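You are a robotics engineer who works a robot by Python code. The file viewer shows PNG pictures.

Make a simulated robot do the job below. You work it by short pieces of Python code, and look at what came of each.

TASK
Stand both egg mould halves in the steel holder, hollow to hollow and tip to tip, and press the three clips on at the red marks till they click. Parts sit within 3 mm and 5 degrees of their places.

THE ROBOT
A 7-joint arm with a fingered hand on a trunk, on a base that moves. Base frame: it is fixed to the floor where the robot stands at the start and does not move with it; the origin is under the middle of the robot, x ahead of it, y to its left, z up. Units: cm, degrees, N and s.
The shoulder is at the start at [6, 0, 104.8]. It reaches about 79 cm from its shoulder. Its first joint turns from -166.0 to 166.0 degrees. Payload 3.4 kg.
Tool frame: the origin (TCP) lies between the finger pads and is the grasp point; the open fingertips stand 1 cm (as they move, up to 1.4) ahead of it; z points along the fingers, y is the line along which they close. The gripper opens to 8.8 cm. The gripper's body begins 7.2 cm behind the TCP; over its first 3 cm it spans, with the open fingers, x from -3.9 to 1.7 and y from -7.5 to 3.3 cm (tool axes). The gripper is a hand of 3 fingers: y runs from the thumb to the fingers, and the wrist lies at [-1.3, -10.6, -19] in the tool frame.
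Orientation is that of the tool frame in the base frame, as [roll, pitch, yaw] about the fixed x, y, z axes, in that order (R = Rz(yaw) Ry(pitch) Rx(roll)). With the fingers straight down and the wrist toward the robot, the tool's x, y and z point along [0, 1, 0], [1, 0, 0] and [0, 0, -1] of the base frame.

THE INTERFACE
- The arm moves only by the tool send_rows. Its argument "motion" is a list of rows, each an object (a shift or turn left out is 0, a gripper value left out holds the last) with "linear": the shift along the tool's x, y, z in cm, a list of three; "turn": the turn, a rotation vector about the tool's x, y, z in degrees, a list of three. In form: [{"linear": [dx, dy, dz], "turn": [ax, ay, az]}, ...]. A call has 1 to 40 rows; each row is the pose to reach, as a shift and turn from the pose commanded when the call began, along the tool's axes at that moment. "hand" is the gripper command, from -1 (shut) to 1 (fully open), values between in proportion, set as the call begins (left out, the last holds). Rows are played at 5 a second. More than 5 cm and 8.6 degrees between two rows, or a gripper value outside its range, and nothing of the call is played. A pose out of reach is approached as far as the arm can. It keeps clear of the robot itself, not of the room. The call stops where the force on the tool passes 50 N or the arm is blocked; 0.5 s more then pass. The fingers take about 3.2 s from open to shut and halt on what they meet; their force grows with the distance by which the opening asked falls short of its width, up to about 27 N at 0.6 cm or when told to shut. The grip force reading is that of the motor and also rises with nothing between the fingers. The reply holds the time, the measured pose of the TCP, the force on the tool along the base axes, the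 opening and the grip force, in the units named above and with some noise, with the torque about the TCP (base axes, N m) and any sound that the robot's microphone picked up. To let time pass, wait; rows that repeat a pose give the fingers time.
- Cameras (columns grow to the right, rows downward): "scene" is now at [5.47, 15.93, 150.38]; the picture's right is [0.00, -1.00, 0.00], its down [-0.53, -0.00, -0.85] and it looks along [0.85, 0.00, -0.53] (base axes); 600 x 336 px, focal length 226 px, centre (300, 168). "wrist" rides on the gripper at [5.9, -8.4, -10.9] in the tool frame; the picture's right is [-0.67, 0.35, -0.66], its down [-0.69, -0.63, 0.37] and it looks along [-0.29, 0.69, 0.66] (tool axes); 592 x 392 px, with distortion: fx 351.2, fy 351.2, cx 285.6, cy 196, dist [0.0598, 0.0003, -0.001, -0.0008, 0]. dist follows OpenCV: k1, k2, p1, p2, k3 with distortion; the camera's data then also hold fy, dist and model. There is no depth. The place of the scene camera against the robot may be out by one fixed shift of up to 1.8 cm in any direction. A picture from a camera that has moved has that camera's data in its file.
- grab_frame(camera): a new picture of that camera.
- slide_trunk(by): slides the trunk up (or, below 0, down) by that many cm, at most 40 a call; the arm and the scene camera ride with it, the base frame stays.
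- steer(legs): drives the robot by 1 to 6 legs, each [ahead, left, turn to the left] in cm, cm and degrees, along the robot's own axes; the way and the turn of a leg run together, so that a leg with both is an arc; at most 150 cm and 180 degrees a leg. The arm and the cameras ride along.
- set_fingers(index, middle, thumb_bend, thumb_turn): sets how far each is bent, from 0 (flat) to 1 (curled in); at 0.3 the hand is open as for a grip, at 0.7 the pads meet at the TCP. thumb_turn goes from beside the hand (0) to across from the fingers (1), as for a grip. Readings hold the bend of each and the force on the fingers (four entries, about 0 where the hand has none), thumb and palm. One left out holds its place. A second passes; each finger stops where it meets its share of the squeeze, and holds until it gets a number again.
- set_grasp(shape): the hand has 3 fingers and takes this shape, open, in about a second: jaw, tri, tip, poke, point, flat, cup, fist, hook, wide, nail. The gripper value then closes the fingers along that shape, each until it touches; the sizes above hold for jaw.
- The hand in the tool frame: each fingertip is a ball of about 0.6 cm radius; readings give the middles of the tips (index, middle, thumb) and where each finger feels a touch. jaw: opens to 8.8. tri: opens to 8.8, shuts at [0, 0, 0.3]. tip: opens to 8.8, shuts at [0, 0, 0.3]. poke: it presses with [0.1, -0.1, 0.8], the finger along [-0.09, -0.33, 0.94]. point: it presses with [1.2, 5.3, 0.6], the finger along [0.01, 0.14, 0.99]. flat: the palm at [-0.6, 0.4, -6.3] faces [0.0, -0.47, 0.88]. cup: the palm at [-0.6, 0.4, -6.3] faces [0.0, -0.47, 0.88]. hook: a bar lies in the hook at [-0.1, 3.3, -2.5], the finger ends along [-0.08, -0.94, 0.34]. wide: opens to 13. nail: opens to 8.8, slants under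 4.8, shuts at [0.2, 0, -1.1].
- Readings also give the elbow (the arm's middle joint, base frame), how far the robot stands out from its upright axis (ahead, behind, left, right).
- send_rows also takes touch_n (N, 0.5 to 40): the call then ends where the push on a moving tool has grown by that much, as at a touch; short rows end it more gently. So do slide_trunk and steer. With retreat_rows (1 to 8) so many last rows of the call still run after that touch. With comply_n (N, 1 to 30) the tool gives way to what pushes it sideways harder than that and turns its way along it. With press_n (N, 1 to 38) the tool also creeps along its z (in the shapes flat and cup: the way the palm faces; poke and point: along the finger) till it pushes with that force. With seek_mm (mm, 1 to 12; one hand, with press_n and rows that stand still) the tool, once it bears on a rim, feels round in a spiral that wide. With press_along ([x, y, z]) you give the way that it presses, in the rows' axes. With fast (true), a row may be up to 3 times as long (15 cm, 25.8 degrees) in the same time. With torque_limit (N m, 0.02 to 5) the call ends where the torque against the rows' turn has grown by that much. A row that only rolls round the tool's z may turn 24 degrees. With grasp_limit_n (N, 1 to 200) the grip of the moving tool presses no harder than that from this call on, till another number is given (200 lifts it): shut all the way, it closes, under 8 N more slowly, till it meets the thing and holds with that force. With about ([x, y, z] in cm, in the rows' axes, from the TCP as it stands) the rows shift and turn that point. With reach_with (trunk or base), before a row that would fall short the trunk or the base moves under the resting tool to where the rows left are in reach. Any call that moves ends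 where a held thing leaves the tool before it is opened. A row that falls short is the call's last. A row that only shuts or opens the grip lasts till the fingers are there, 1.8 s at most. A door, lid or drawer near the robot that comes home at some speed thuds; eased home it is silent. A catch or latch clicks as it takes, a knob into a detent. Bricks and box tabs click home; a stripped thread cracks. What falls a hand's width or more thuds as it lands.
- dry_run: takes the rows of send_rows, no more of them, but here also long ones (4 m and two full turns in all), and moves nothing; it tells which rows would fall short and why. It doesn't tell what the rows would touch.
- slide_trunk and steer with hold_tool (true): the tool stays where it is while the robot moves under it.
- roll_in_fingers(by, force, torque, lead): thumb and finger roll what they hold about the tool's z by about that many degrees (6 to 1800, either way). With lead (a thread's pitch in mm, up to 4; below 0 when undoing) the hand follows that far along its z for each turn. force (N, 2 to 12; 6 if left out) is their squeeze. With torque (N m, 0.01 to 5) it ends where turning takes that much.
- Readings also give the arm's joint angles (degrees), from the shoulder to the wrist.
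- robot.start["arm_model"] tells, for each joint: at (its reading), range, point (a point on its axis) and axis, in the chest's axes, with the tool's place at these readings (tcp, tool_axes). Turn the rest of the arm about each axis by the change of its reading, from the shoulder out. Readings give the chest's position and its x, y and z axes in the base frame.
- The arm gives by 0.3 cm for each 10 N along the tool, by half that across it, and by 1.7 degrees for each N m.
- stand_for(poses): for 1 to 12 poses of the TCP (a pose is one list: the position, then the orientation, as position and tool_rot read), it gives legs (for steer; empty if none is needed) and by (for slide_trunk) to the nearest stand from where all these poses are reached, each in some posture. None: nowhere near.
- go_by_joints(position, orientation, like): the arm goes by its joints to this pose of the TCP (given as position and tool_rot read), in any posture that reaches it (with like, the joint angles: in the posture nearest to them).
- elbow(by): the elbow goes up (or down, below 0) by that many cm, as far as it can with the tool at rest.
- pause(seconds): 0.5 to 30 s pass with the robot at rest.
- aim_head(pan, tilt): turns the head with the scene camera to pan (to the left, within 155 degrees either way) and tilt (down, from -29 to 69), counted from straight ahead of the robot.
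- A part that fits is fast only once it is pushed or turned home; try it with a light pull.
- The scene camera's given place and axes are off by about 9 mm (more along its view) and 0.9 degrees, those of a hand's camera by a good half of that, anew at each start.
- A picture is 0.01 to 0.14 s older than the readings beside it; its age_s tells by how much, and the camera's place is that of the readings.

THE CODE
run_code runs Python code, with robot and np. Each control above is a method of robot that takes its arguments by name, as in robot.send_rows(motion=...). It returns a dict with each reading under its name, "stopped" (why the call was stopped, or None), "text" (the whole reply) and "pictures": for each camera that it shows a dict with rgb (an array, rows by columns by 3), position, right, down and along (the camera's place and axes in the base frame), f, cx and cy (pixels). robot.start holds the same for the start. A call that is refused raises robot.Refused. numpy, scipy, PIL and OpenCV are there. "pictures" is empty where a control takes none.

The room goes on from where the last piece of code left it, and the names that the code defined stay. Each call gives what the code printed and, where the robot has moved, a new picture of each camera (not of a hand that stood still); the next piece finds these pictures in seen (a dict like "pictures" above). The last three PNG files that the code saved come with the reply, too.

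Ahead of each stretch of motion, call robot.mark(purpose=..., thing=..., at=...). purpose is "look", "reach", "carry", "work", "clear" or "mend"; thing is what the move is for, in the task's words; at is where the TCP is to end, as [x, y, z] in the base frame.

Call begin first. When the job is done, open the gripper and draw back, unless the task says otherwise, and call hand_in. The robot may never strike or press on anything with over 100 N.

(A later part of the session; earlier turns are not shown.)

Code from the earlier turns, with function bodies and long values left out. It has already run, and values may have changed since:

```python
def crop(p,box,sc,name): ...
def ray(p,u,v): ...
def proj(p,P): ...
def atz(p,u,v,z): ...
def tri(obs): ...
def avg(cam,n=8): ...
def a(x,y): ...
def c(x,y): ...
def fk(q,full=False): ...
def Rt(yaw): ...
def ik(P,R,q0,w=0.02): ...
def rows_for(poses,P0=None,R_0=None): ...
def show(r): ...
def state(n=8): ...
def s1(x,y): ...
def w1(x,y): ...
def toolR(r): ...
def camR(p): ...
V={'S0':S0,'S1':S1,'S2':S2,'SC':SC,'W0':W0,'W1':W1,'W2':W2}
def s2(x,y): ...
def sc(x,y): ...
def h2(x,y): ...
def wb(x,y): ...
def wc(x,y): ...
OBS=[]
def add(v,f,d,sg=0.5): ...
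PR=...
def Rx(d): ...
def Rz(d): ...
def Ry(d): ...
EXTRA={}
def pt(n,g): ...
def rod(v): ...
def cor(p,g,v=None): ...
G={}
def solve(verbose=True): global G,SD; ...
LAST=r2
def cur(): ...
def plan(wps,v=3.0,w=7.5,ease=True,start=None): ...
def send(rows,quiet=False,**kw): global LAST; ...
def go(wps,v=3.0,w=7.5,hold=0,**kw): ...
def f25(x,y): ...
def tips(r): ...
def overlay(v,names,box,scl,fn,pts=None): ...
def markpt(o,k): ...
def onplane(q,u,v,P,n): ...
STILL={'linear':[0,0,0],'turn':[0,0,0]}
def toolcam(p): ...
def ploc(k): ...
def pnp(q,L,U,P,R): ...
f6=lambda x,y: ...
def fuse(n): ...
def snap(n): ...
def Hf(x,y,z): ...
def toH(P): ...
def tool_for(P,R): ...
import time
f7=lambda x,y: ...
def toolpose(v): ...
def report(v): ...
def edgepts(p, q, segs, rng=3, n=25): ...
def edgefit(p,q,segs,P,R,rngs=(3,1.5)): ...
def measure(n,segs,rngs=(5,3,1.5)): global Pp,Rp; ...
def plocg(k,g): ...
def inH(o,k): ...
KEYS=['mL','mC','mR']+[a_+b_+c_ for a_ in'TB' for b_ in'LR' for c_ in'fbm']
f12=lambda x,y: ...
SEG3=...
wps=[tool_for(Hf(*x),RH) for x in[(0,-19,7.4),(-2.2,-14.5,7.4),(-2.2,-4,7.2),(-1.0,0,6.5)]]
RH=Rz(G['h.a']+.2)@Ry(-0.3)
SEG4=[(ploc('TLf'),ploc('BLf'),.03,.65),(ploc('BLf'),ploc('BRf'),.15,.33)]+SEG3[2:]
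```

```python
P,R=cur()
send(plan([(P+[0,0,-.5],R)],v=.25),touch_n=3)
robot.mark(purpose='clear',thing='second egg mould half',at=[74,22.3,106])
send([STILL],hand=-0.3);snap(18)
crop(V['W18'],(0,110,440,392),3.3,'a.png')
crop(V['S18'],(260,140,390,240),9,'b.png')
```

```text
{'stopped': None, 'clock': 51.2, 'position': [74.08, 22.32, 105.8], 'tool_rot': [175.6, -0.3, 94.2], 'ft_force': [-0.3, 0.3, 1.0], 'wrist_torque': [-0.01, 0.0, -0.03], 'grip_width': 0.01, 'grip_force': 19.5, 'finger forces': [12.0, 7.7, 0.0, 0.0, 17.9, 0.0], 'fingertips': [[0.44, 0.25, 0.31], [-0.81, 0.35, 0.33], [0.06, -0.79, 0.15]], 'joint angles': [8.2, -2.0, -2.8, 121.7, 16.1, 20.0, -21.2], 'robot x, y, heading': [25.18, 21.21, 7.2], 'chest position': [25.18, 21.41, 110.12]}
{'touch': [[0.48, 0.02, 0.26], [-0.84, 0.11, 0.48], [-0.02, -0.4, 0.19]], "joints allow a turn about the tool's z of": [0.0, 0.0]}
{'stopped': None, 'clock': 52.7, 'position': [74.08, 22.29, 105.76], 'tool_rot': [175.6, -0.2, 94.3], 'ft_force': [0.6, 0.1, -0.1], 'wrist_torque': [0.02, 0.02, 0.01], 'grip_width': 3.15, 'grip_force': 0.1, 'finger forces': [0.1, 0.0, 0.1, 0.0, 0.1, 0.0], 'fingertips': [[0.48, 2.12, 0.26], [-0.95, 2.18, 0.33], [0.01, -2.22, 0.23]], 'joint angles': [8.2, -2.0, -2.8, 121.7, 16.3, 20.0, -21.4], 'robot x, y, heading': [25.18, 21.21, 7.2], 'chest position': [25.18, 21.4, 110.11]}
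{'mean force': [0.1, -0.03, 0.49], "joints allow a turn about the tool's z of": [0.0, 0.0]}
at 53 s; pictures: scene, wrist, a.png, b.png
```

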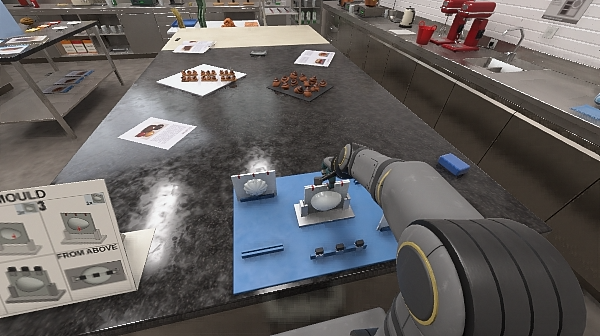

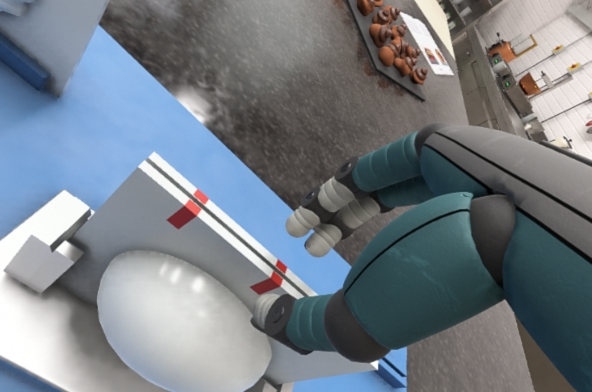

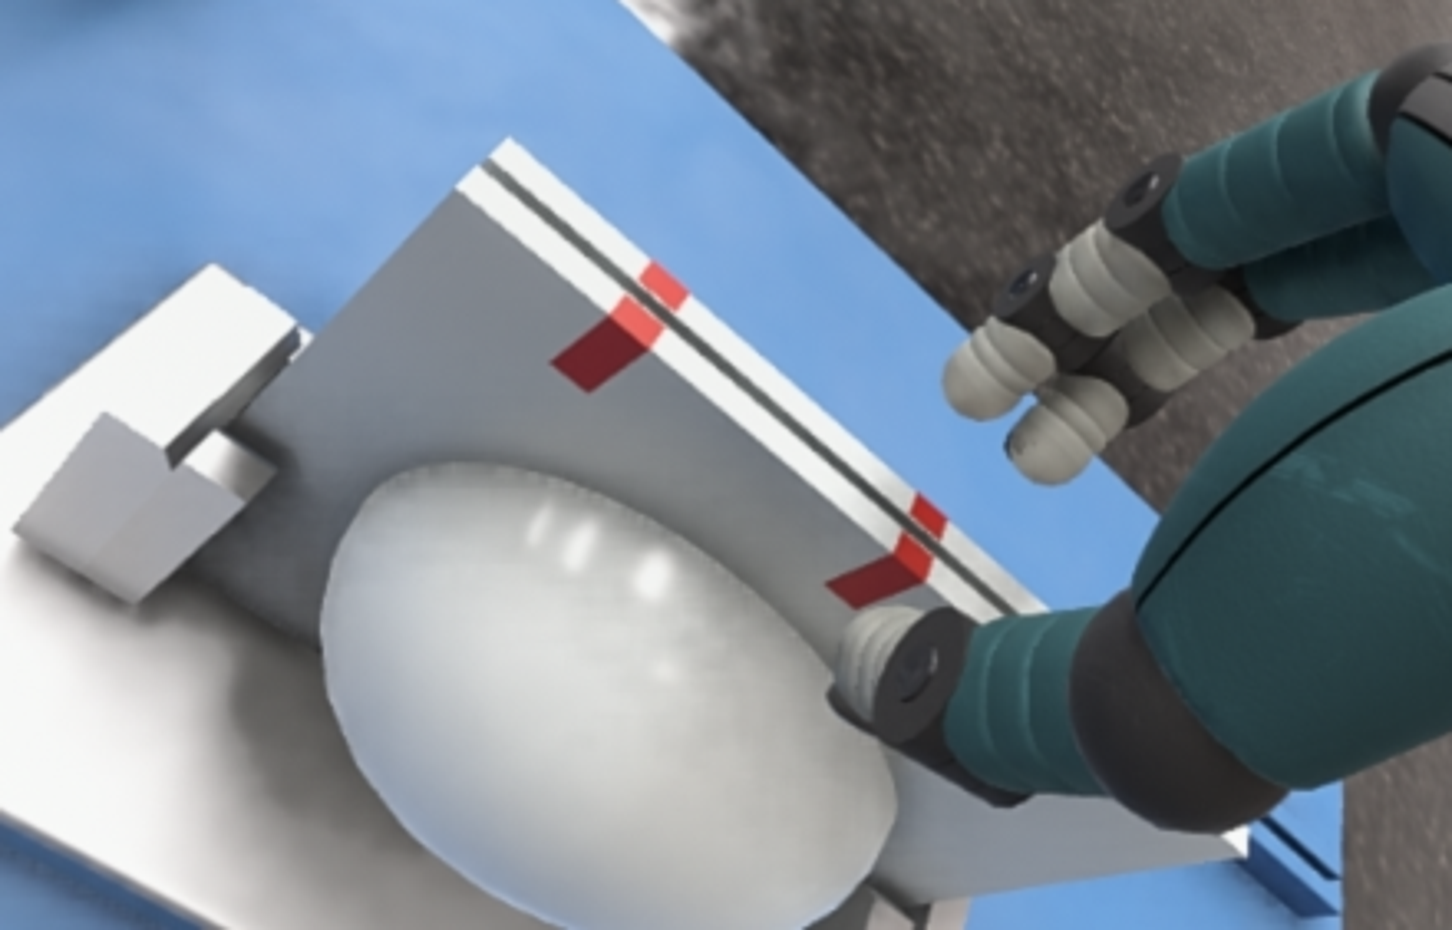

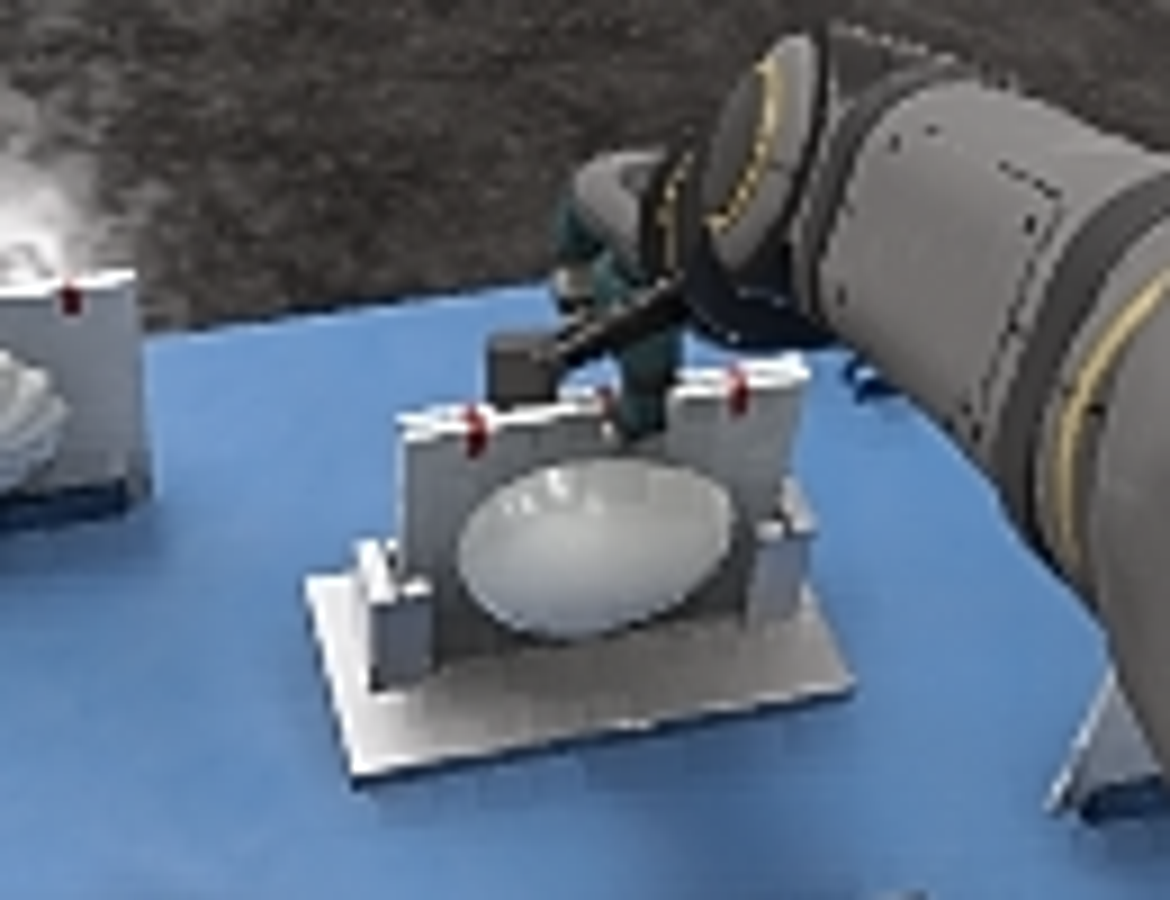

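```python
crop(V['W5'],(0,10,80,130),10,'a.png')
crop(V['W3'],(0,295,50,360),14,'b.png')
crop(V['S18'],(300,230,375,270),16,'c.png')
```

```text
at 53 s; pictures: a.png, b.png, c.png
```

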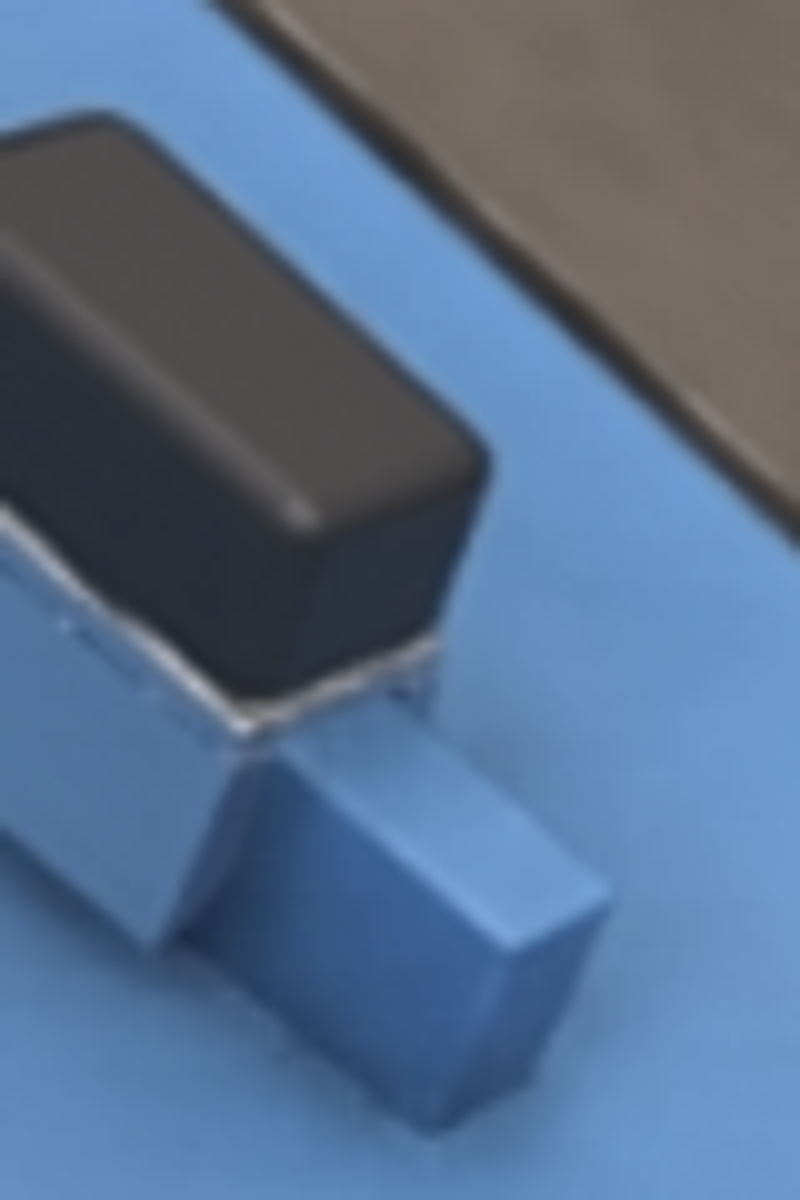

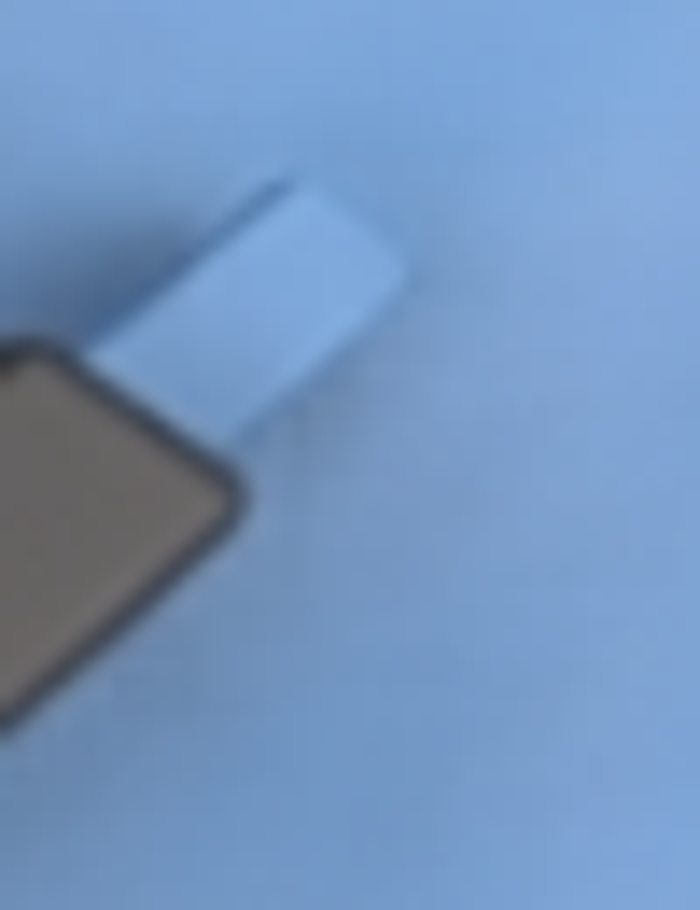

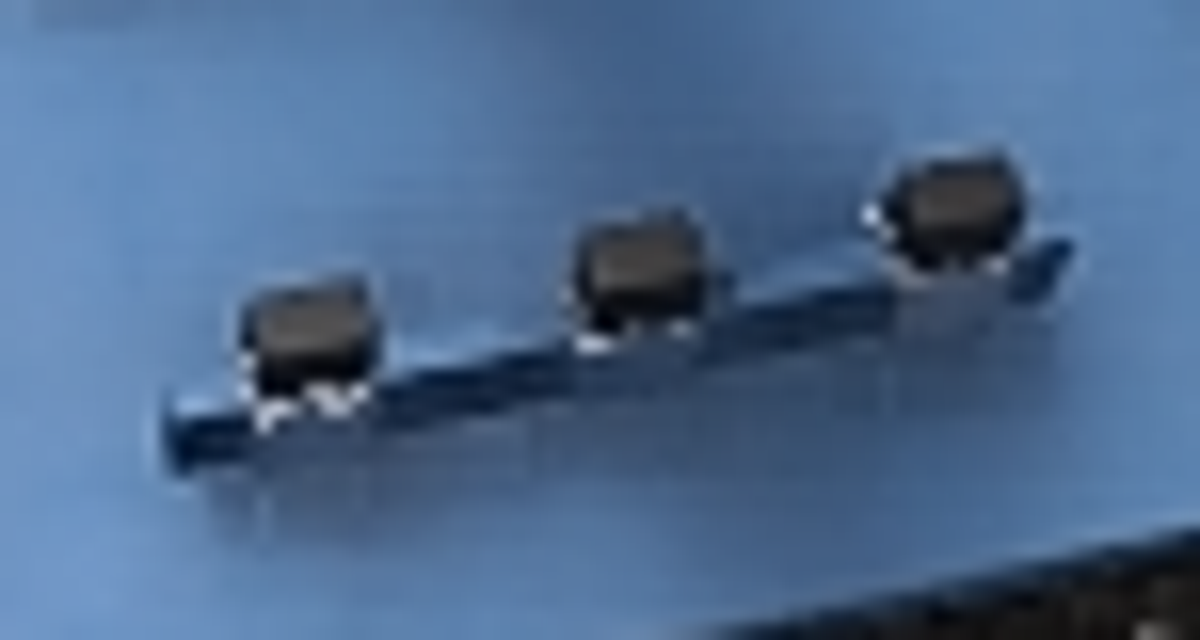

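```python
PR.update({'k.a':(6.6,.5),'k.w':(1.1,.5),'k.d':(.65,.4),'k.h':(1.6,1),'k.L':(4,1),'k.e':(.75,.3),'k.lw':(1.1,.3),'r.d':(.38,.2),'r.z':(1.9,1),'r.e':(2.5,1)})
def cloc(k,g):
    sx=1 if k[1]=='B' else -1;sy=1 if k[2]=='L' else -1
    if k[0]=='t': return np.array([sx*g['k.d'],sy*g['k.w'],0])
    if k[0]=='b': return np.array([sx*g['k.d'],sy*g['k.w'],-g['k.h']])
    if k[0]=='l': return np.array([sx*g['k.e'],sy*g['k.lw'],-g['k.L']])
    if k[0]=='r': return np.array([sx*g['r.d'],sy*g['r.e'],-g['r.z']])
    if k[0]=='g': return np.array([sx*g['r.d'],sy*g['r.e'],g['zm']-g['cz']])
for o in('c1','c2','c3'):
    for k in[a_+b_+c_ for a_ in'tblrg' for b_ in'FB' for c_ in'LR']:
        EXTRA[o+'.'+k]=(lambda o,k:lambda g:np.array([g[o+'.x'],g[o+'.y'],g['cz']])+Rz(g['k.a'])@cloc(k,g))(o,k)
add('W0',lambda x,y:(x/10,y/10),{'c3.tFL':(752,457),'c3.tBL':(825,403),'c3.tBR':(1024,573),'c3.tFR':(950,622),'c3.bFL':(710,553),'c3.bFR':(910,714),'c3.lFL':(637,682),'c3.lFR':(838,855),'c2.tFR':(330,108),'c2.tBR':(422,65),'c2.bFR':(297,224),'c2.lFL':(5,195),'c2.lFR':(243,392),'c3.rFR':(1037,835),'c3.rBR':(1080,800),'c3.gFR':(975,950)},.5)
add('W5',lambda x,y:(x/10,10+y/10),{'c1.tFR':(112,100),'c1.tFL':(502,455),'c1.tBL':(312,535),'c1.bBL':(245,712),'c1.bFL':(432,630),'c1.lBL':(148,955),'c1.rBL':(510,952),'c1.rFL':(614,897),'c1.gBL':(430,1140),'c1.gFL':(530,1085)},.5)
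add('W4',lambda x,y:(x/12,60+y/12),{'c1.tFL':(392,425),'c1.tBL':(182,530),'c1.bBL':(115,695),'c1.bFL':(325,592),'c1.lBL':(28,930),'c1.rBL':(403,928),'c1.rFL':(522,858),'c1.gBL':(325,1108),'c1.gFL':(440,1045)},.5)
add('W3',lambda x,y:(x/14,295+y/14),{'c1.tFL':(38,325),'c1.tBL':(265,497),'c1.rBL':(412,268),'c1.rFL':(300,178)},.5)
PR.update({'B.x':(-.22,.05),'B.y':(0,.3),'B.a':(0,.3),'B.l':(0,1),'B.z':(0,.3),'A.x':(.22,.05)})
for k in KEYS: EXTRA['B.'+k]=inH('B',k)
add('W18',f7,{'A.TLf':(489,158),'A.TLb':(510,137),'A.mL':(665,286),'A.mC':(929,515),'B.TLf':(455,187),'B.TLb':(479,164),'B.mL':(636,323),'B.mC':(913,558),'B.TRf':(1247,858),'h.BL':(214,261),'h.LwBt':(299,324),'h.LwFt':(163,450),'h.LiFc':(247,506),'h.LiFb':(133,606),'h.LoFt':(104,410),'h.LoFb':(12,530),'h.LiFs':(279,473)},.4)
solve(True)
print([toH(pt(n,G)) for n in('A.mC','B.mC','c1.T','c2.T','c3.T')])
def chest(P): return Rz(-7.1)@(np.array(P)-LAST['chest position'])
for n in('c1','c2','c3'):
    print(n,chest(pt(n+'.T',G)))
    for dx,dz in[(0,0),(0,6),(0,10),(6,0),(10,0)]:
        q,e=ik(chest(pt(n+'.T',G))+[dx,0,dz-.6],Rt(89.5),np.array(LAST['joint angles']));print('   ',dx,dz,q.round(0),round(e,2))
for dx,dz in[(0,0),(0,6),(0,10),(6,0),(10,0)]:
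    q,e=ik(chest(Hf(0,0,14))+[dx,0,dz],Rt(89.5),np.array(LAST['joint angles']));print('mould',dx,dz,q.round(0),round(e,2))
```

```text
rms 0.81 bad [('S0', 'eL.BL', [0.4, 1.3]), ('S0', 'eL.BR', [0.5, 1.2]), ('W0', 'eR.BL', [-1.3, -0.0]), ('W0', 'c3.T', [-2.0, 0.9]), ('W2', 'h.FR', [1.4, -0.1]), ('W4', 'eL.BLb', [1.3, 0.1]), ('W4', 'tip0', [-1.1, 0.5]), ('W4', 'tip1', [1.5, 1.7]), ('W15', 'h.LoFb', [-0.3, 1.2])]
zm=91.47(0.10), W=13.90(0.04), H=12.46(0.05), T=0.40(0.01), m.x=54.30(0.07), m.y=20.06(0.06), m.a=6.63(0.14), m.w=29.60(0.08), h.x=73.99(0.06), h.y=22.29(0.04), h.a=6.65(0.13), h.z=92.58(0.11), h.l=9.40(0.02), h.d=4.39(0.01), h.o=8.19(0.02), h.i=6.11(0.02), h.w=7.34(0.02), h.p=1.30(0.01), h.t=5.38(0.03), h.c=5.37(0.03), h.k=0.74(0.03), h.s=0.44(0.01), h.sz=4.86(0.04), cz=95.58(0.10), eL.x=61.42(0.05), eL.y=42.31(0.04), eL.a=6.60(0.16), eL.l=-1.73(0.11), eR.x=87.20(0.09), eR.y=2.20(0.07), eR.a=6.49(0.19), eR.l=-1.89(0.17), sh.x=82.29(0.11), sh.y=44.81(0.07), sh.a=7.57(0.68), sh.l=-2.25(0.30), st.x=66.56(0.10), st.y=-0.22(0.08), st.a=6.76(0.38), st.l=-1.83(0.36), c1.x=58.44(0.04), c1.y=26.44(0.04), c2.x=59.19(0.07), c2.y=20.58(0.06), c3.x=59.92(0.07), c3.y=14.64(0.06), St0=0.22(0.24), Sr0=-0.15(0.16), Sf0=0.09(0.22), Wt0=-0.58(0.06), Wr0=0.34(0.10), St1=-0.22(0.46), Sr1=0.92(0.17), Sf1=0.20(0.25), Wt1=-0.15(0.05), Wr1=0.10(0.08), St2=0.03(0.34), Sr2=-0.07(0.11), Sf2=-0.02(0.53), Wt2=0.03(0.07), Wr2=-0.01(0.09), b.x=0.08(0.11), b.y=0.04(0.13), b.a=0.02(0.08), mk=4.57(0.02), A.x=0.23(0.05), A.y=0.02(0.02), A.a=0.18(0.14), A.l=1.00(0.27), A.z=0.02(0.03), k.a=6.71(0.32), k.w=1.05(0.01), k.d=0.58(0.01), k.h=1.56(0.03), k.L=3.68(0.06), k.e=0.82(0.04), k.lw=1.10(0.02), r.d=0.36(0.01), r.z=2.03(0.03), r.e=2.46(0.02), B.x=-0.22(0.05), B.y=0.05(0.02), B.a=-0.08(0.14), B.l=-0.25(0.28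), B.z=0.07(0.05)
[array([ 0.45,  0.02, 12.47]), array([-0.28,  0.05, 12.53]), array([-14.96,   5.92,   3.  ]), array([-14.9 ,   0.02,   3.  ]), array([-14.87,  -5.97,   3.  ])]
c1 [ 33.63   0.89 -14.53]
    0 0 [ -4. -10.  -5. 147.  -2.  11.   1.] 4.74
    0 6 [  2. -25.   1. 147.   2.  25.  -2.] 2.93
    0 10 [  8. -35.   6. 147.   8.  32.  -7.] 1.12
    6 0 [  4.  -5.   4. 147.  19.   1. -19.] 0.01
    10 0 [ -8.   3.  -8. 138.  11.   2. -11.] 0.01
c2 [ 33.65  -5.02 -14.53]
    0 0 [  1.  -9. -19. 147.  40.  14. -57.] 3.88
    0 6 [  4. -25. -14. 147.  12.  25. -28.] 2.17
    0 10 [ 10. -33.  -8. 147.  12.  31. -26.] 0.44
    6 0 [  4.  -3. -11. 145.  76.   8. -88.] 0.01
    10 0 [ 20.   4.   7. 136.  67.   7. -77.] 0.01
c3 [ 33.63 -11.01 -14.53]
    0 0 [ 13.  -7. -23. 147.  62.  20. -91.] 1.67
    0 6 [  4. -24. -28. 147.  20.  24. -49.] 0.19
    0 10 [ 10. -28. -21. 143.  16.  32. -42.] 0.0
    6 0 [ 18.   1. -10. 140.  74.  17. -96.] 0.01
    10 0 [ 26.   8.   2. 132.  68.  15. -87.] 0.01
mould 0 0 [  8.  -1.  -3. 117.  14.  28. -21.] 0.0
mould 0 6 [  9.  -4.  -2. 109.  10.  39. -16.] 0.0
mould 0 10 [  9.  -5.  -2. 103.   9.  46. -14.] 0.0
mould 6 0 [  6.  12.  -3. 102.  12.  30. -18.] 0.0
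mould 10 0 [  5.  20.  -4.  91.  12.  33. -16.] 0.0
at 53 s; pictures: none, as the robot has not moved
```

```python
OBS[:]=[o for o in OBS if not(o[0]=='W0' and o[1]=='c3.T')]
for dx,dy,dz in[(14,0,7),(14,0,9),(12,0,8)]:
    print(dx,dy,dz)
    for n,P in[(n,pt(n+'.T',G)-[0,0,.5]) for n in('c1','c2','c3')]+[('m%d'%y,Hf(0,y,z)) for y in(4.6,-4.6) for z in(14,18.5)]:
        q,e=ik(chest(P)+[dx,dy,dz],Rt(89.5),np.array(LAST['joint angles']));print('   ',n,q.round(0),round(e,2))
```

```text
14 0 7
    c1 [  3.   0.   2. 125.  -0.  18.   0.] 0.0
    c2 [  9.   2.  -3. 123.  20.  20. -27.] 0.0
    c3 [ 17.   5.  -4. 119.  33.  24. -47.] 0.0
    m4 [-2. 27. -7. 69.  6. 48. -4.] 0.0
    m4 [-2. 28. -7. 58.  5. 57. -4.] 0.0
    m-4 [ 10.  30.  -5.  64.  13.  51. -18.] 0.0
    m-4 [ 10.  32.  -5.  53.  12.  60. -16.] 0.0
14 0 9
    c1 [  4.  -2.   4. 123.   0.  22.  -0.] 0.0
    c2 [  8.  -0.  -3. 122.  16.  23. -24.] 0.0
    c3 [ 15.   3.  -6. 118.  29.  27. -43.] 0.0
    m4 [-2. 27. -7. 64.  5. 52. -4.] 0.0
    m4 [-2. 29. -7. 53.  6. 61. -4.] 0.0
    m-4 [ 10.  30.  -5.  59.  13.  55. -17.] 0.0
    m-4 [ 11.  33.  -5.  46.  12.  65. -15.] 0.0
12 0 8
    c1 [  7.  -5.   7. 128.   2.  19.  -1.] 0.0
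    c2 [  8.  -4.  -4. 127.  19.  21. -27.] 0.0
    c3 [ 14.   0.  -9. 123.  32.  25. -47.] 0.0
    m4 [-2. 21. -6. 74.  5. 48. -4.] 0.0
    m4 [-2. 23. -6. 64.  4. 56. -4.] 0.0
    m-4 [ 11.  25.  -5.  70.  13.  50. -19.] 0.0
    m-4 [ 11.  26.  -5.  59.  12.  59. -17.] 0.0
at 53 s; pictures: none, as the robot has not moved
```

```python
RV=Rt(96.7)
robot.mark(purpose='clear',thing='second egg mould half',at=[73.6,22.4,108.5])
go([(Hf(-.6,.2,15.9),RV)],v=1.5,quiet=True);snap(19)
robot.mark(purpose='reach',thing='middle clip',at=[59.2,20.8,95.1])
LAST=robot.steer(legs=[[-14,0,0]]);show(LAST);snap(20)
LAST=robot.slide_trunk(by=-7);show(LAST);snap(21)
crop(V['W19'],(0,110,440,392),3.3,'a.png')
crop(V['W20'],(0,0,440,392),3,'b.png')
crop(V['W21'],(0,0,440,392),3,'c.png')
```

```text
{'stopped': None, 'clock': 55.3, 'position': [59.5, 20.53, 108.6], 'tool_rot': [-179.9, -0.1, 96.0], 'ft_force': [0.3, 0.1, 0.2], 'wrist_torque': [0.01, 0.0, 0.02], 'grip_width': 3.15, 'grip_force': 0.2, 'finger forces': [0.1, 0.1, 0.1, 0.0, 0.0, 0.1], 'fingertips': [[0.48, 2.12, 0.26], [-0.95, 2.18, 0.33], [0.01, -2.22, 0.23]], 'joint angles': [8.5, -3.3, -2.6, 115.9, 11.8, 31.5, -18.4], 'robot x, y, heading': [11.28, 19.46, 6.8], 'chest position': [11.36, 19.67, 110.21]}
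{'stopped': None, 'clock': 56.9, 'position': [59.66, 20.53, 101.62], 'tool_rot': [-179.9, -0.2, 96.1], 'ft_force': [-0.1, 0.9, 0.0], 'wrist_torque': [0.02, 0.0, 0.02], 'grip_width': 3.15, 'grip_force': 0.0, 'finger forces': [0.0, 0.1, 0.0, 0.1, 0.1, 0.1], 'fingertips': [[0.48, 2.12, 0.26], [-0.95, 2.18, 0.33], [0.01, -2.22, 0.23]], 'joint angles': [8.7, -3.3, -2.5, 116.0, 11.9, 31.5, -18.5], 'robot x, y, heading': [11.3, 19.45, 6.8], 'chest position': [11.48, 19.75, 103.26]}
at 57 s; pictures: scene, wrist, a.png, b.png, c.png
```

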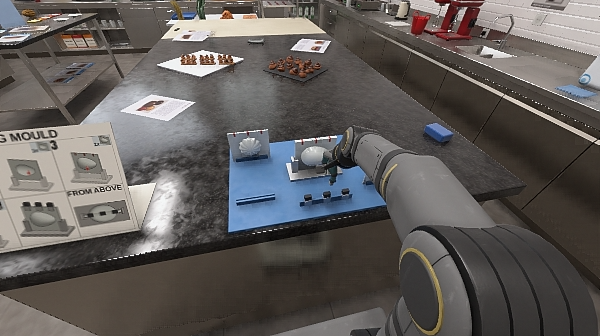

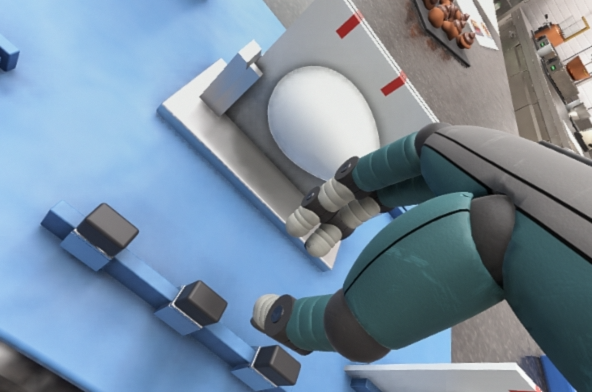

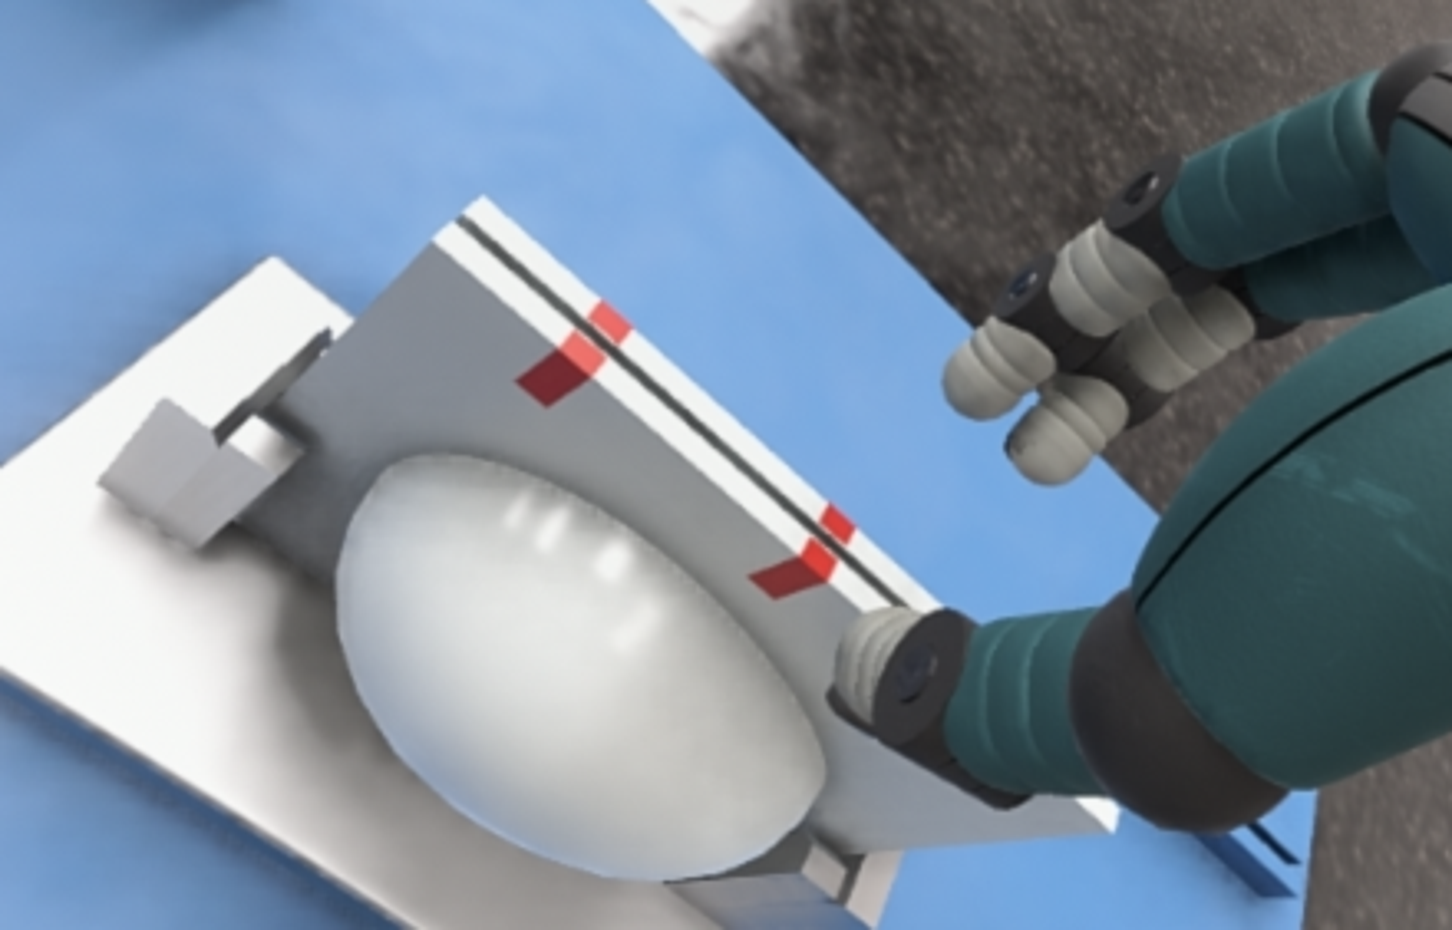

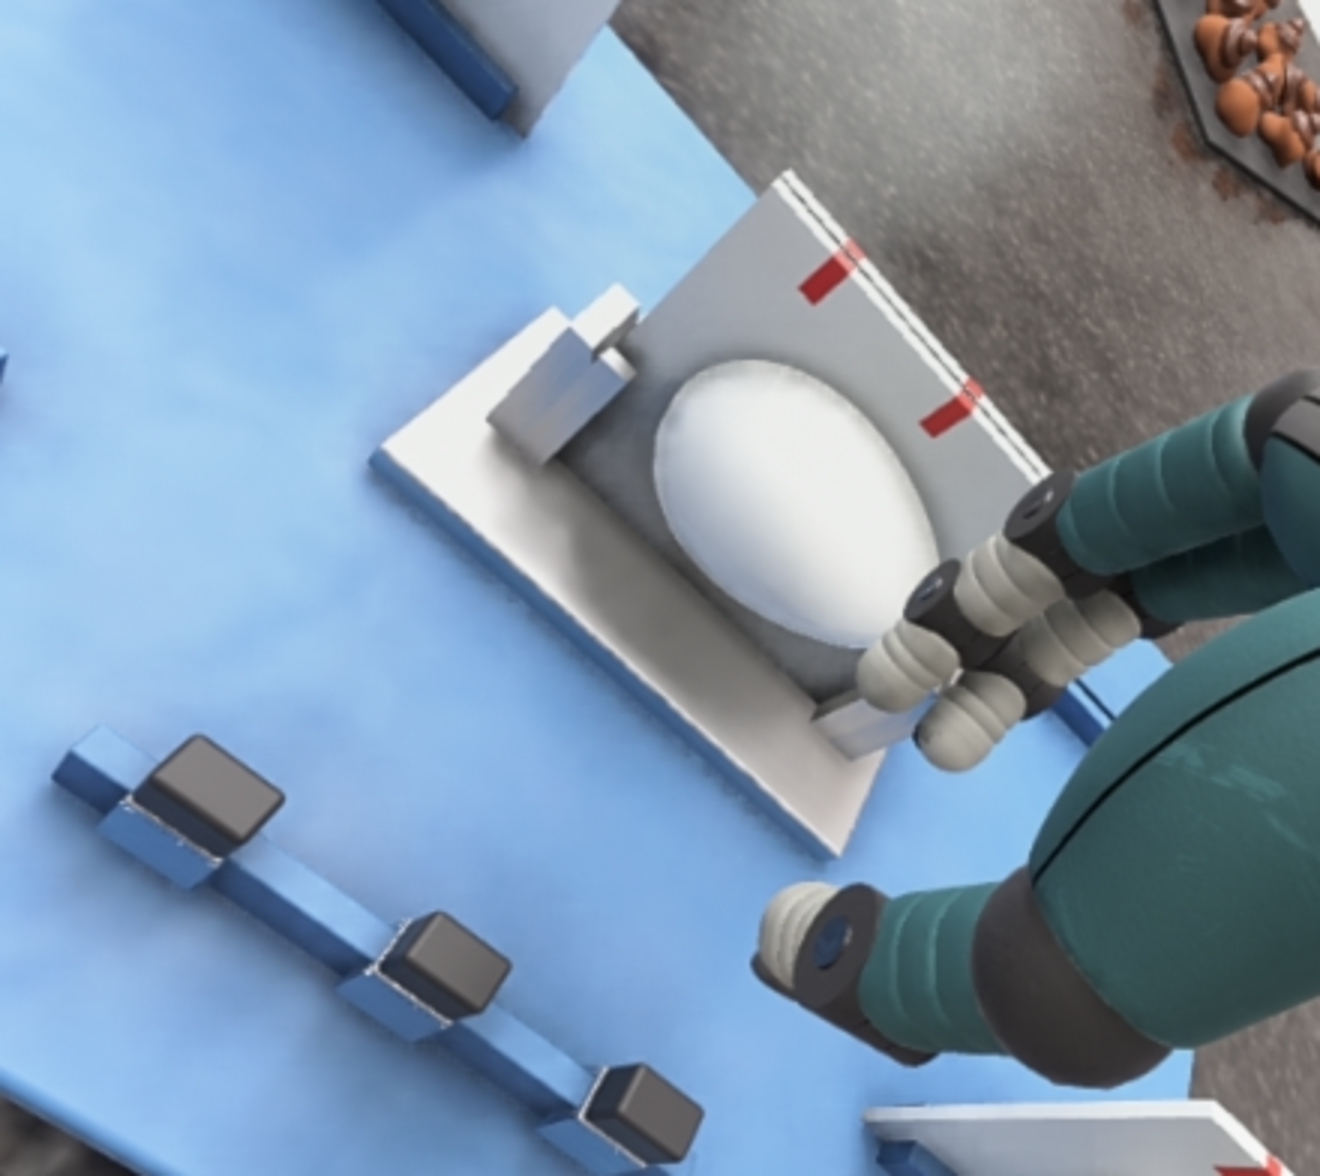

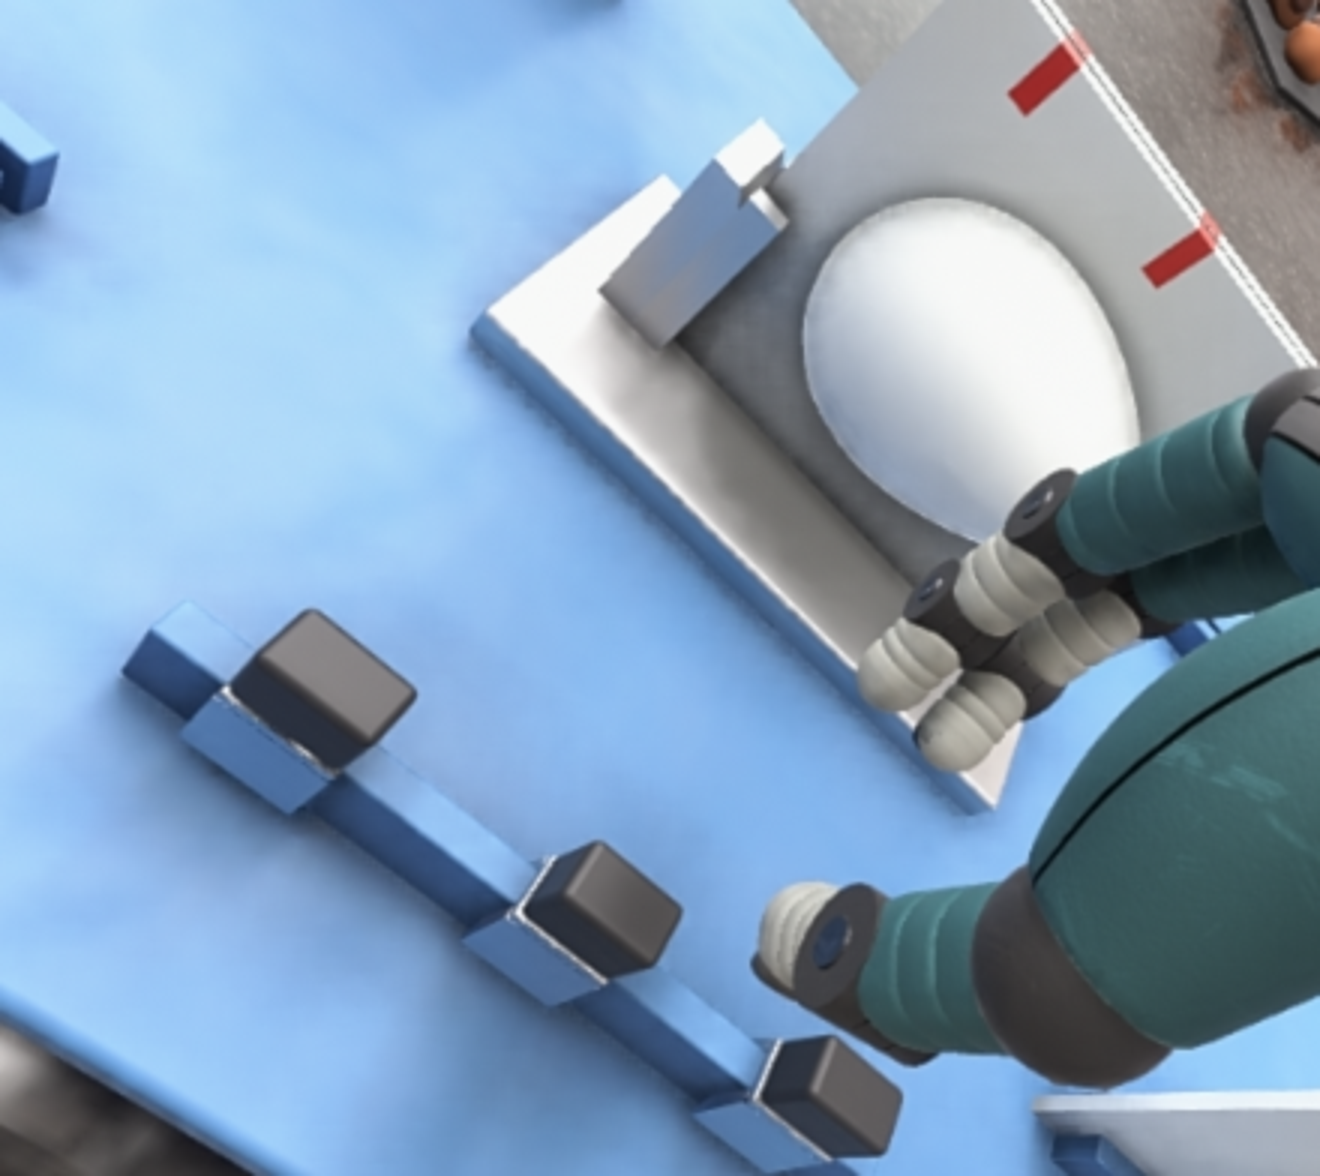

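```python
add('W19',f7,{'A.TLf':(463,213),'A.TLb':(484,194),'A.mL':(611,322),'A.mC':(839,525),'B.TLf':(431,240),'B.TLb':(453,220),'B.mL':(583,354),'B.mC':(820,561),'B.TRf':(1115,835),'h.BL':(275,255),'h.LwBt':(330,326),'h.LwFt':(211,432),'h.LiFc':(281,478),'h.LiFb':(197,552),'h.LoFt':(164,395),'h.LoFb':(96,482),'h.LiFs':(305,451)},.4)
add('W20',c,{'h.FL':(383,447),'h.BL':(555,306),'h.FR':(839,856),'h.LoBt':(618,282),'h.LoFt':(570,323),'h.LoFb':(486,418),'h.LiFb':(539,467),'h.RiFb':(812,719),'A.TLb':(789,168),'B.TLf':(773,183),'sh.BR':(526,138),'c1.tBL':(199,731),'c1.tBR':(289,798),'c2.tBL':(439,908),'c2.tBR':(515,966),'c3.tBL':(644,1061),'c3.tBR':(707,1112),'c1.lFL':(95,828),'c1.lFR':(184,891),'c2.lFL':(336,989),'c2.lFR':(411,1043),'c3.lFL':(538,1131)},.5)
add('W21',c,{'h.FL':(487,312),'h.BL':(665,173),'h.FR':(995,809),'h.LoBt':(762,117),'h.LoFt':(714,157),'h.LoFb':(598,291),'h.LiFb':(659,351),'c1.tBL':(312,604),'c1.tBR':(421,692),'c2.tBL':(600,837),'c2.tBR':(686,910),'c3.tBL':(836,1033),'c3.tBR':(906,1093),'c1.lFL':(178,736),'c1.lFR':(289,816),'c2.lFL':(462,941),'c2.lFR':(551,1008),'c3.lFL':(692,1115),'c1.bFL':(227,686),'c1.bFR':(335,771),'c2.bFL':(520,909),'c2.bFR':(608,980),'c3.bFL':(758,1097),'c3.bFR':(832,1158),'c1.gFL':(121,671),'c1.rFL':(151,631),'c1.rBL':(188,599)},.5)
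t=time.time();solve(True);print(time.time()-t)
RV=Rt(90+G['k.a'])
def clip_grasp(n): return pt(n+'.T',G)+Rz(G['k.a'])@[0.05,.15,-.58]
print(clip_grasp('c2'),toolpose('W21')[0])
send(plan([(clip_grasp('c2')+[0,0,2.5],RV),(clip_grasp('c2'),RV)],v=1.5,start=toolpose('W21')));snap(22)
crop(V['W22'],(180,180,380,360),6,'a.png')
```

```text
rms 0.83 bad [('S0', 'eL.BL', [0.3, 1.3]), ('S0', 'eL.BR', [0.4, 1.1]), ('W0', 'eR.BL', [-1.2, 0.0]), ('W2', 'h.FR', [1.2, -0.1]), ('W3', 'c1.rBL', [1.1, -0.1]), ('W4', 'eL.BLb', [1.3, 0.0]), ('W4', 'tip0', [-1.4, 0.0]), ('W4', 'tip1', [1.2, 1.3]), ('W7', 'h.RiBsb', [-1.2, 0.1]), ('W15', 'h.LoFb', [-0.3, 1.2]), ('W20', 'h.FR', [1.3, -0.1]), ('W20', 'h.RiFb', [-0.7, 1.5]), ('W20', 'c1.lFR', [1.1, -0.1]), ('W21', 'h.FL', [0.7, -1.0]), ('W21', 'h.FR', [1.0, -0.7])]
zm=91.46(0.10), W=13.90(0.04), H=12.45(0.04), T=0.40(0.01), m.x=54.29(0.06), m.y=20.05(0.05), m.a=6.62(0.13), m.w=29.63(0.07), h.x=73.99(0.04), h.y=22.26(0.03), h.a=6.71(0.12), h.z=92.60(0.10), h.l=9.39(0.02), h.d=4.39(0.01), h.o=8.18(0.02), h.i=6.10(0.01), h.w=7.32(0.02), h.p=1.29(0.01), h.t=5.39(0.02), h.c=5.38(0.03), h.k=0.74(0.03), h.s=0.45(0.01), h.sz=4.86(0.03), cz=95.58(0.09), eL.x=61.41(0.04), eL.y=42.35(0.03), eL.a=6.67(0.14), eL.l=-1.74(0.11), eR.x=87.23(0.08), eR.y=2.18(0.06), eR.a=6.57(0.18), eR.l=-1.87(0.17), sh.x=82.26(0.10), sh.y=44.78(0.06), sh.a=7.53(0.66), sh.l=-2.14(0.28), st.x=66.54(0.09), st.y=-0.25(0.07), st.a=6.77(0.38), st.l=-1.81(0.36), c1.x=58.46(0.03), c1.y=26.48(0.03), c2.x=59.16(0.03), c2.y=20.54(0.04), c3.x=59.86(0.04), c3.y=14.60(0.05), St0=0.19(0.23), Sr0=-0.15(0.14), Sf0=0.05(0.21), Wt0=-0.55(0.06), Wr0=0.37(0.09), St1=-0.24(0.45), Sr1=0.97(0.15), Sf1=0.25(0.24), Wt1=-0.12(0.05), Wr1=0.05(0.07), St2=0.03(0.34), Sr2=-0.08(0.10), Sf2=-0.00(0.53), Wt2=0.07(0.06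), Wr2=-0.07(0.08), b.x=0.03(0.09), b.y=0.03(0.12), b.a=0.01(0.07), mk=4.57(0.01), A.x=0.23(0.05), A.y=0.02(0.02), A.a=0.24(0.12), A.l=1.02(0.26), A.z=0.02(0.03), k.a=6.61(0.19), k.w=1.04(0.01), k.d=0.58(0.01), k.h=1.57(0.02), k.L=3.60(0.04), k.e=0.84(0.02), k.lw=1.09(0.01), r.d=0.36(0.01), r.z=2.02(0.03), r.e=2.45(0.01), B.x=-0.22(0.05), B.y=0.04(0.02), B.a=-0.03(0.11), B.l=-0.18(0.26), B.z=0.06(0.04)
5.554459810256958
[59.19 20.7  95.  ] [ 59.61  20.48 101.68]
{'stopped': None, 'clock': 58.6, 'position': [59.08, 20.78, 95.05], 'tool_rot': [-179.9, 0.0, 96.7], 'ft_force': [-0.4, -0.7, -0.4], 'wrist_torque': [-0.02, -0.02, -0.02], 'grip_width': 3.15, 'grip_force': 0.0, 'finger forces': [0.0, 0.0, 0.1, 0.0, 0.0, 0.0], 'fingertips': [[0.48, 2.12, 0.26], [-0.95, 2.18, 0.33], [0.01, -2.22, 0.23]], 'joint angles': [8.2, 1.6, -2.8, 123.7, 20.1, 19.3, -27.5], 'robot x, y, heading': [11.29, 19.45, 6.8], 'chest position': [11.47, 19.76, 103.26]}
{"joints allow a turn about the tool's z of": [0.0, 0.0]}
at 59 s; pictures: scene, wrist, a.png
```

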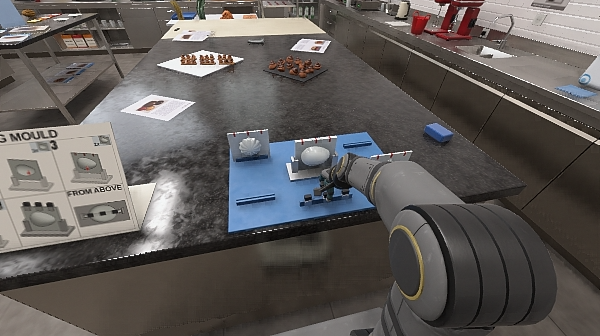

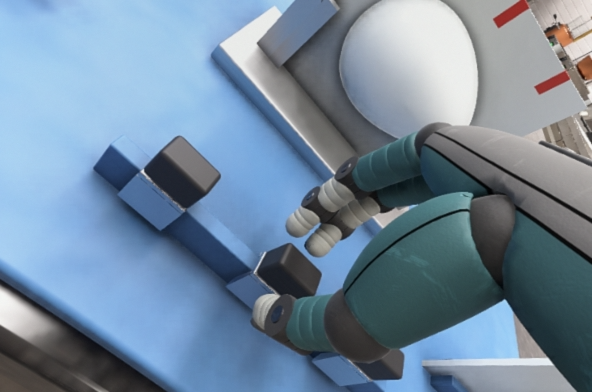

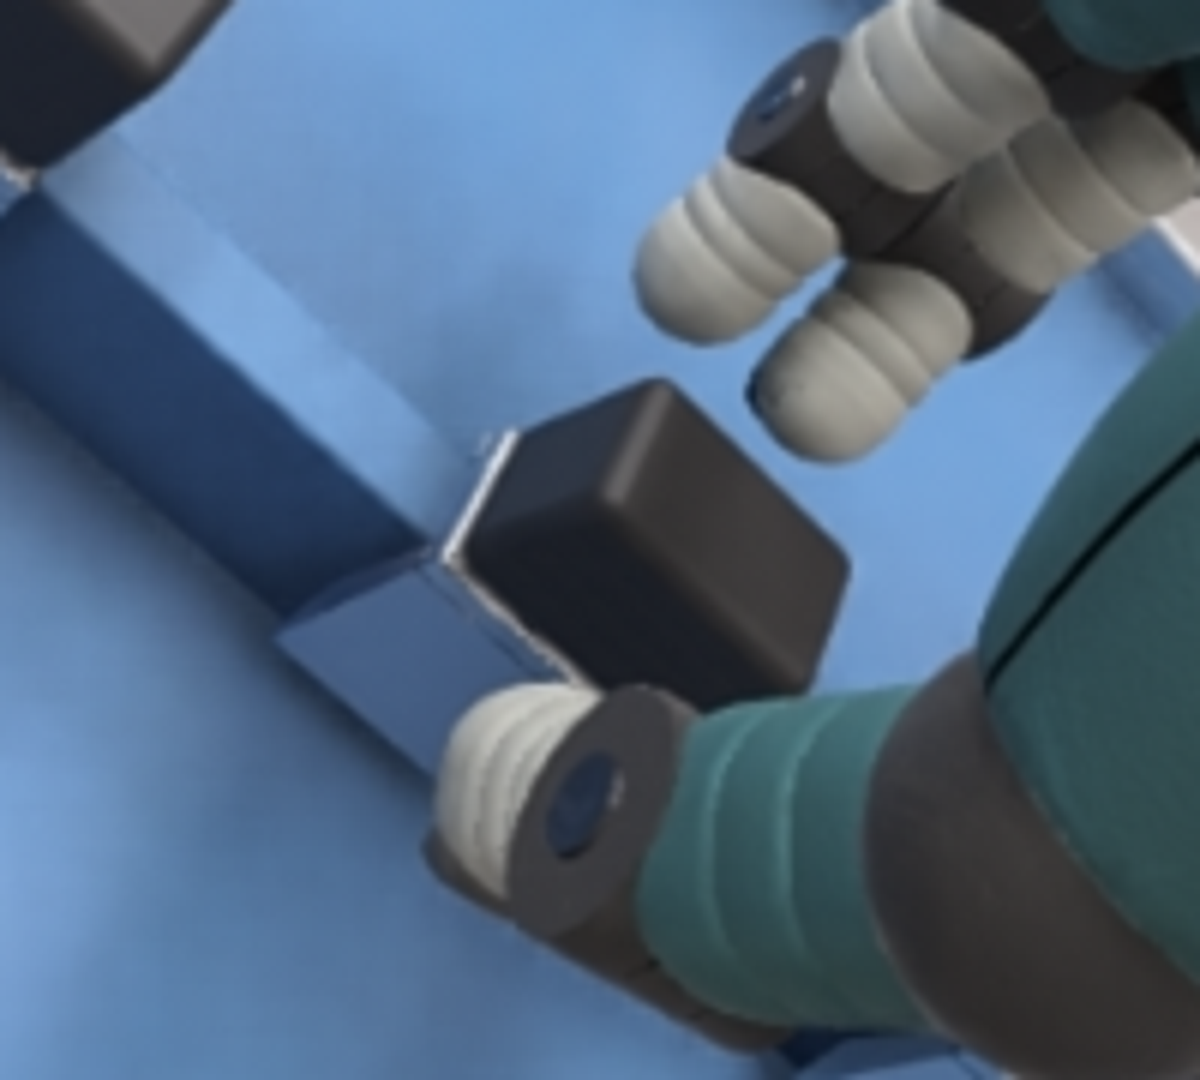

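```python
fc=lambda x,y:(180+x/6,180+y/6)
send([STILL],hand=-1,grasp_limit_n=22);snap(23)
crop(V['W23'],(180,180,380,360),6,'a.png')
robot.mark(purpose='carry',thing='middle clip to the middle red mark',at=[float(x) for x in Hf(0.05,.15,15.8)])
P,R=cur()
if min(LAST['finger forces'][0],LAST['finger forces'][1])>2:
    go([(P+[0,0,3.5],R)],v=1.0);snap(24)
    crop(V['W24'],(180,180,380,360),6,'b.png')
```

```text
{'stopped': None, 'clock': 60.5, 'position': [59.29, 20.83, 95.05], 'tool_rot': [179.8, -0.1, 96.6], 'ft_force': [1.9, 1.0, 0.3], 'wrist_torque': [0.01, -0.05, -0.01], 'grip_width': 0.6, 'grip_force': 22.1, 'finger forces': [15.2, 6.5, 0.1, 0.0, 19.6, 0.0], 'fingertips': [[0.41, 0.71, 0.41], [-0.78, 0.8, 0.22], [-0.1, -1.25, 0.2]], 'joint angles': [8.2, 1.7, -2.8, 123.6, 20.1, 19.2, -27.4], 'robot x, y, heading': [11.29, 19.45, 6.8], 'chest position': [11.5, 19.76, 103.26]}
{'mean force': [0.86, 0.13, 0.06], 'touch': [[0.42, 0.49, 0.4], [-0.91, 0.34, 0.33], [0.05, -0.94, 0.21]], "joints allow a turn about the tool's z of": [0.0, 0.0]}
{'stopped': None, 'clock': 61.9, 'position': [59.14, 20.77, 98.39], 'tool_rot': [179.9, -0.1, 96.6], 'ft_force': [0.0, 0.5, -0.6], 'wrist_torque': [-0.03, -0.04, 0.01], 'grip_width': 0.52, 'grip_force': 21.8, 'finger forces': [13.8, 6.8, 0.1, 0.0, 20.5, 0.0], 'fingertips': [[0.41, 0.71, 0.41], [-0.94, 0.8, 0.4], [-0.1, -1.25, 0.2]], 'joint angles': [8.1, -1.6, -2.9, 120.4, 15.0, 25.6, -22.2], 'robot x, y, heading': [11.29, 19.45, 6.8], 'chest position': [11.47, 19.75, 103.26]}
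{'touch': [[0.61, 0.4, 0.37], [-0.88, 0.35, 0.41], [0.04, -0.93, 0.2]], "joints allow a turn about the tool's z of": [0.0, -150.0]}
at 62 s; pictures: scene, wrist, a.png, b.png
```

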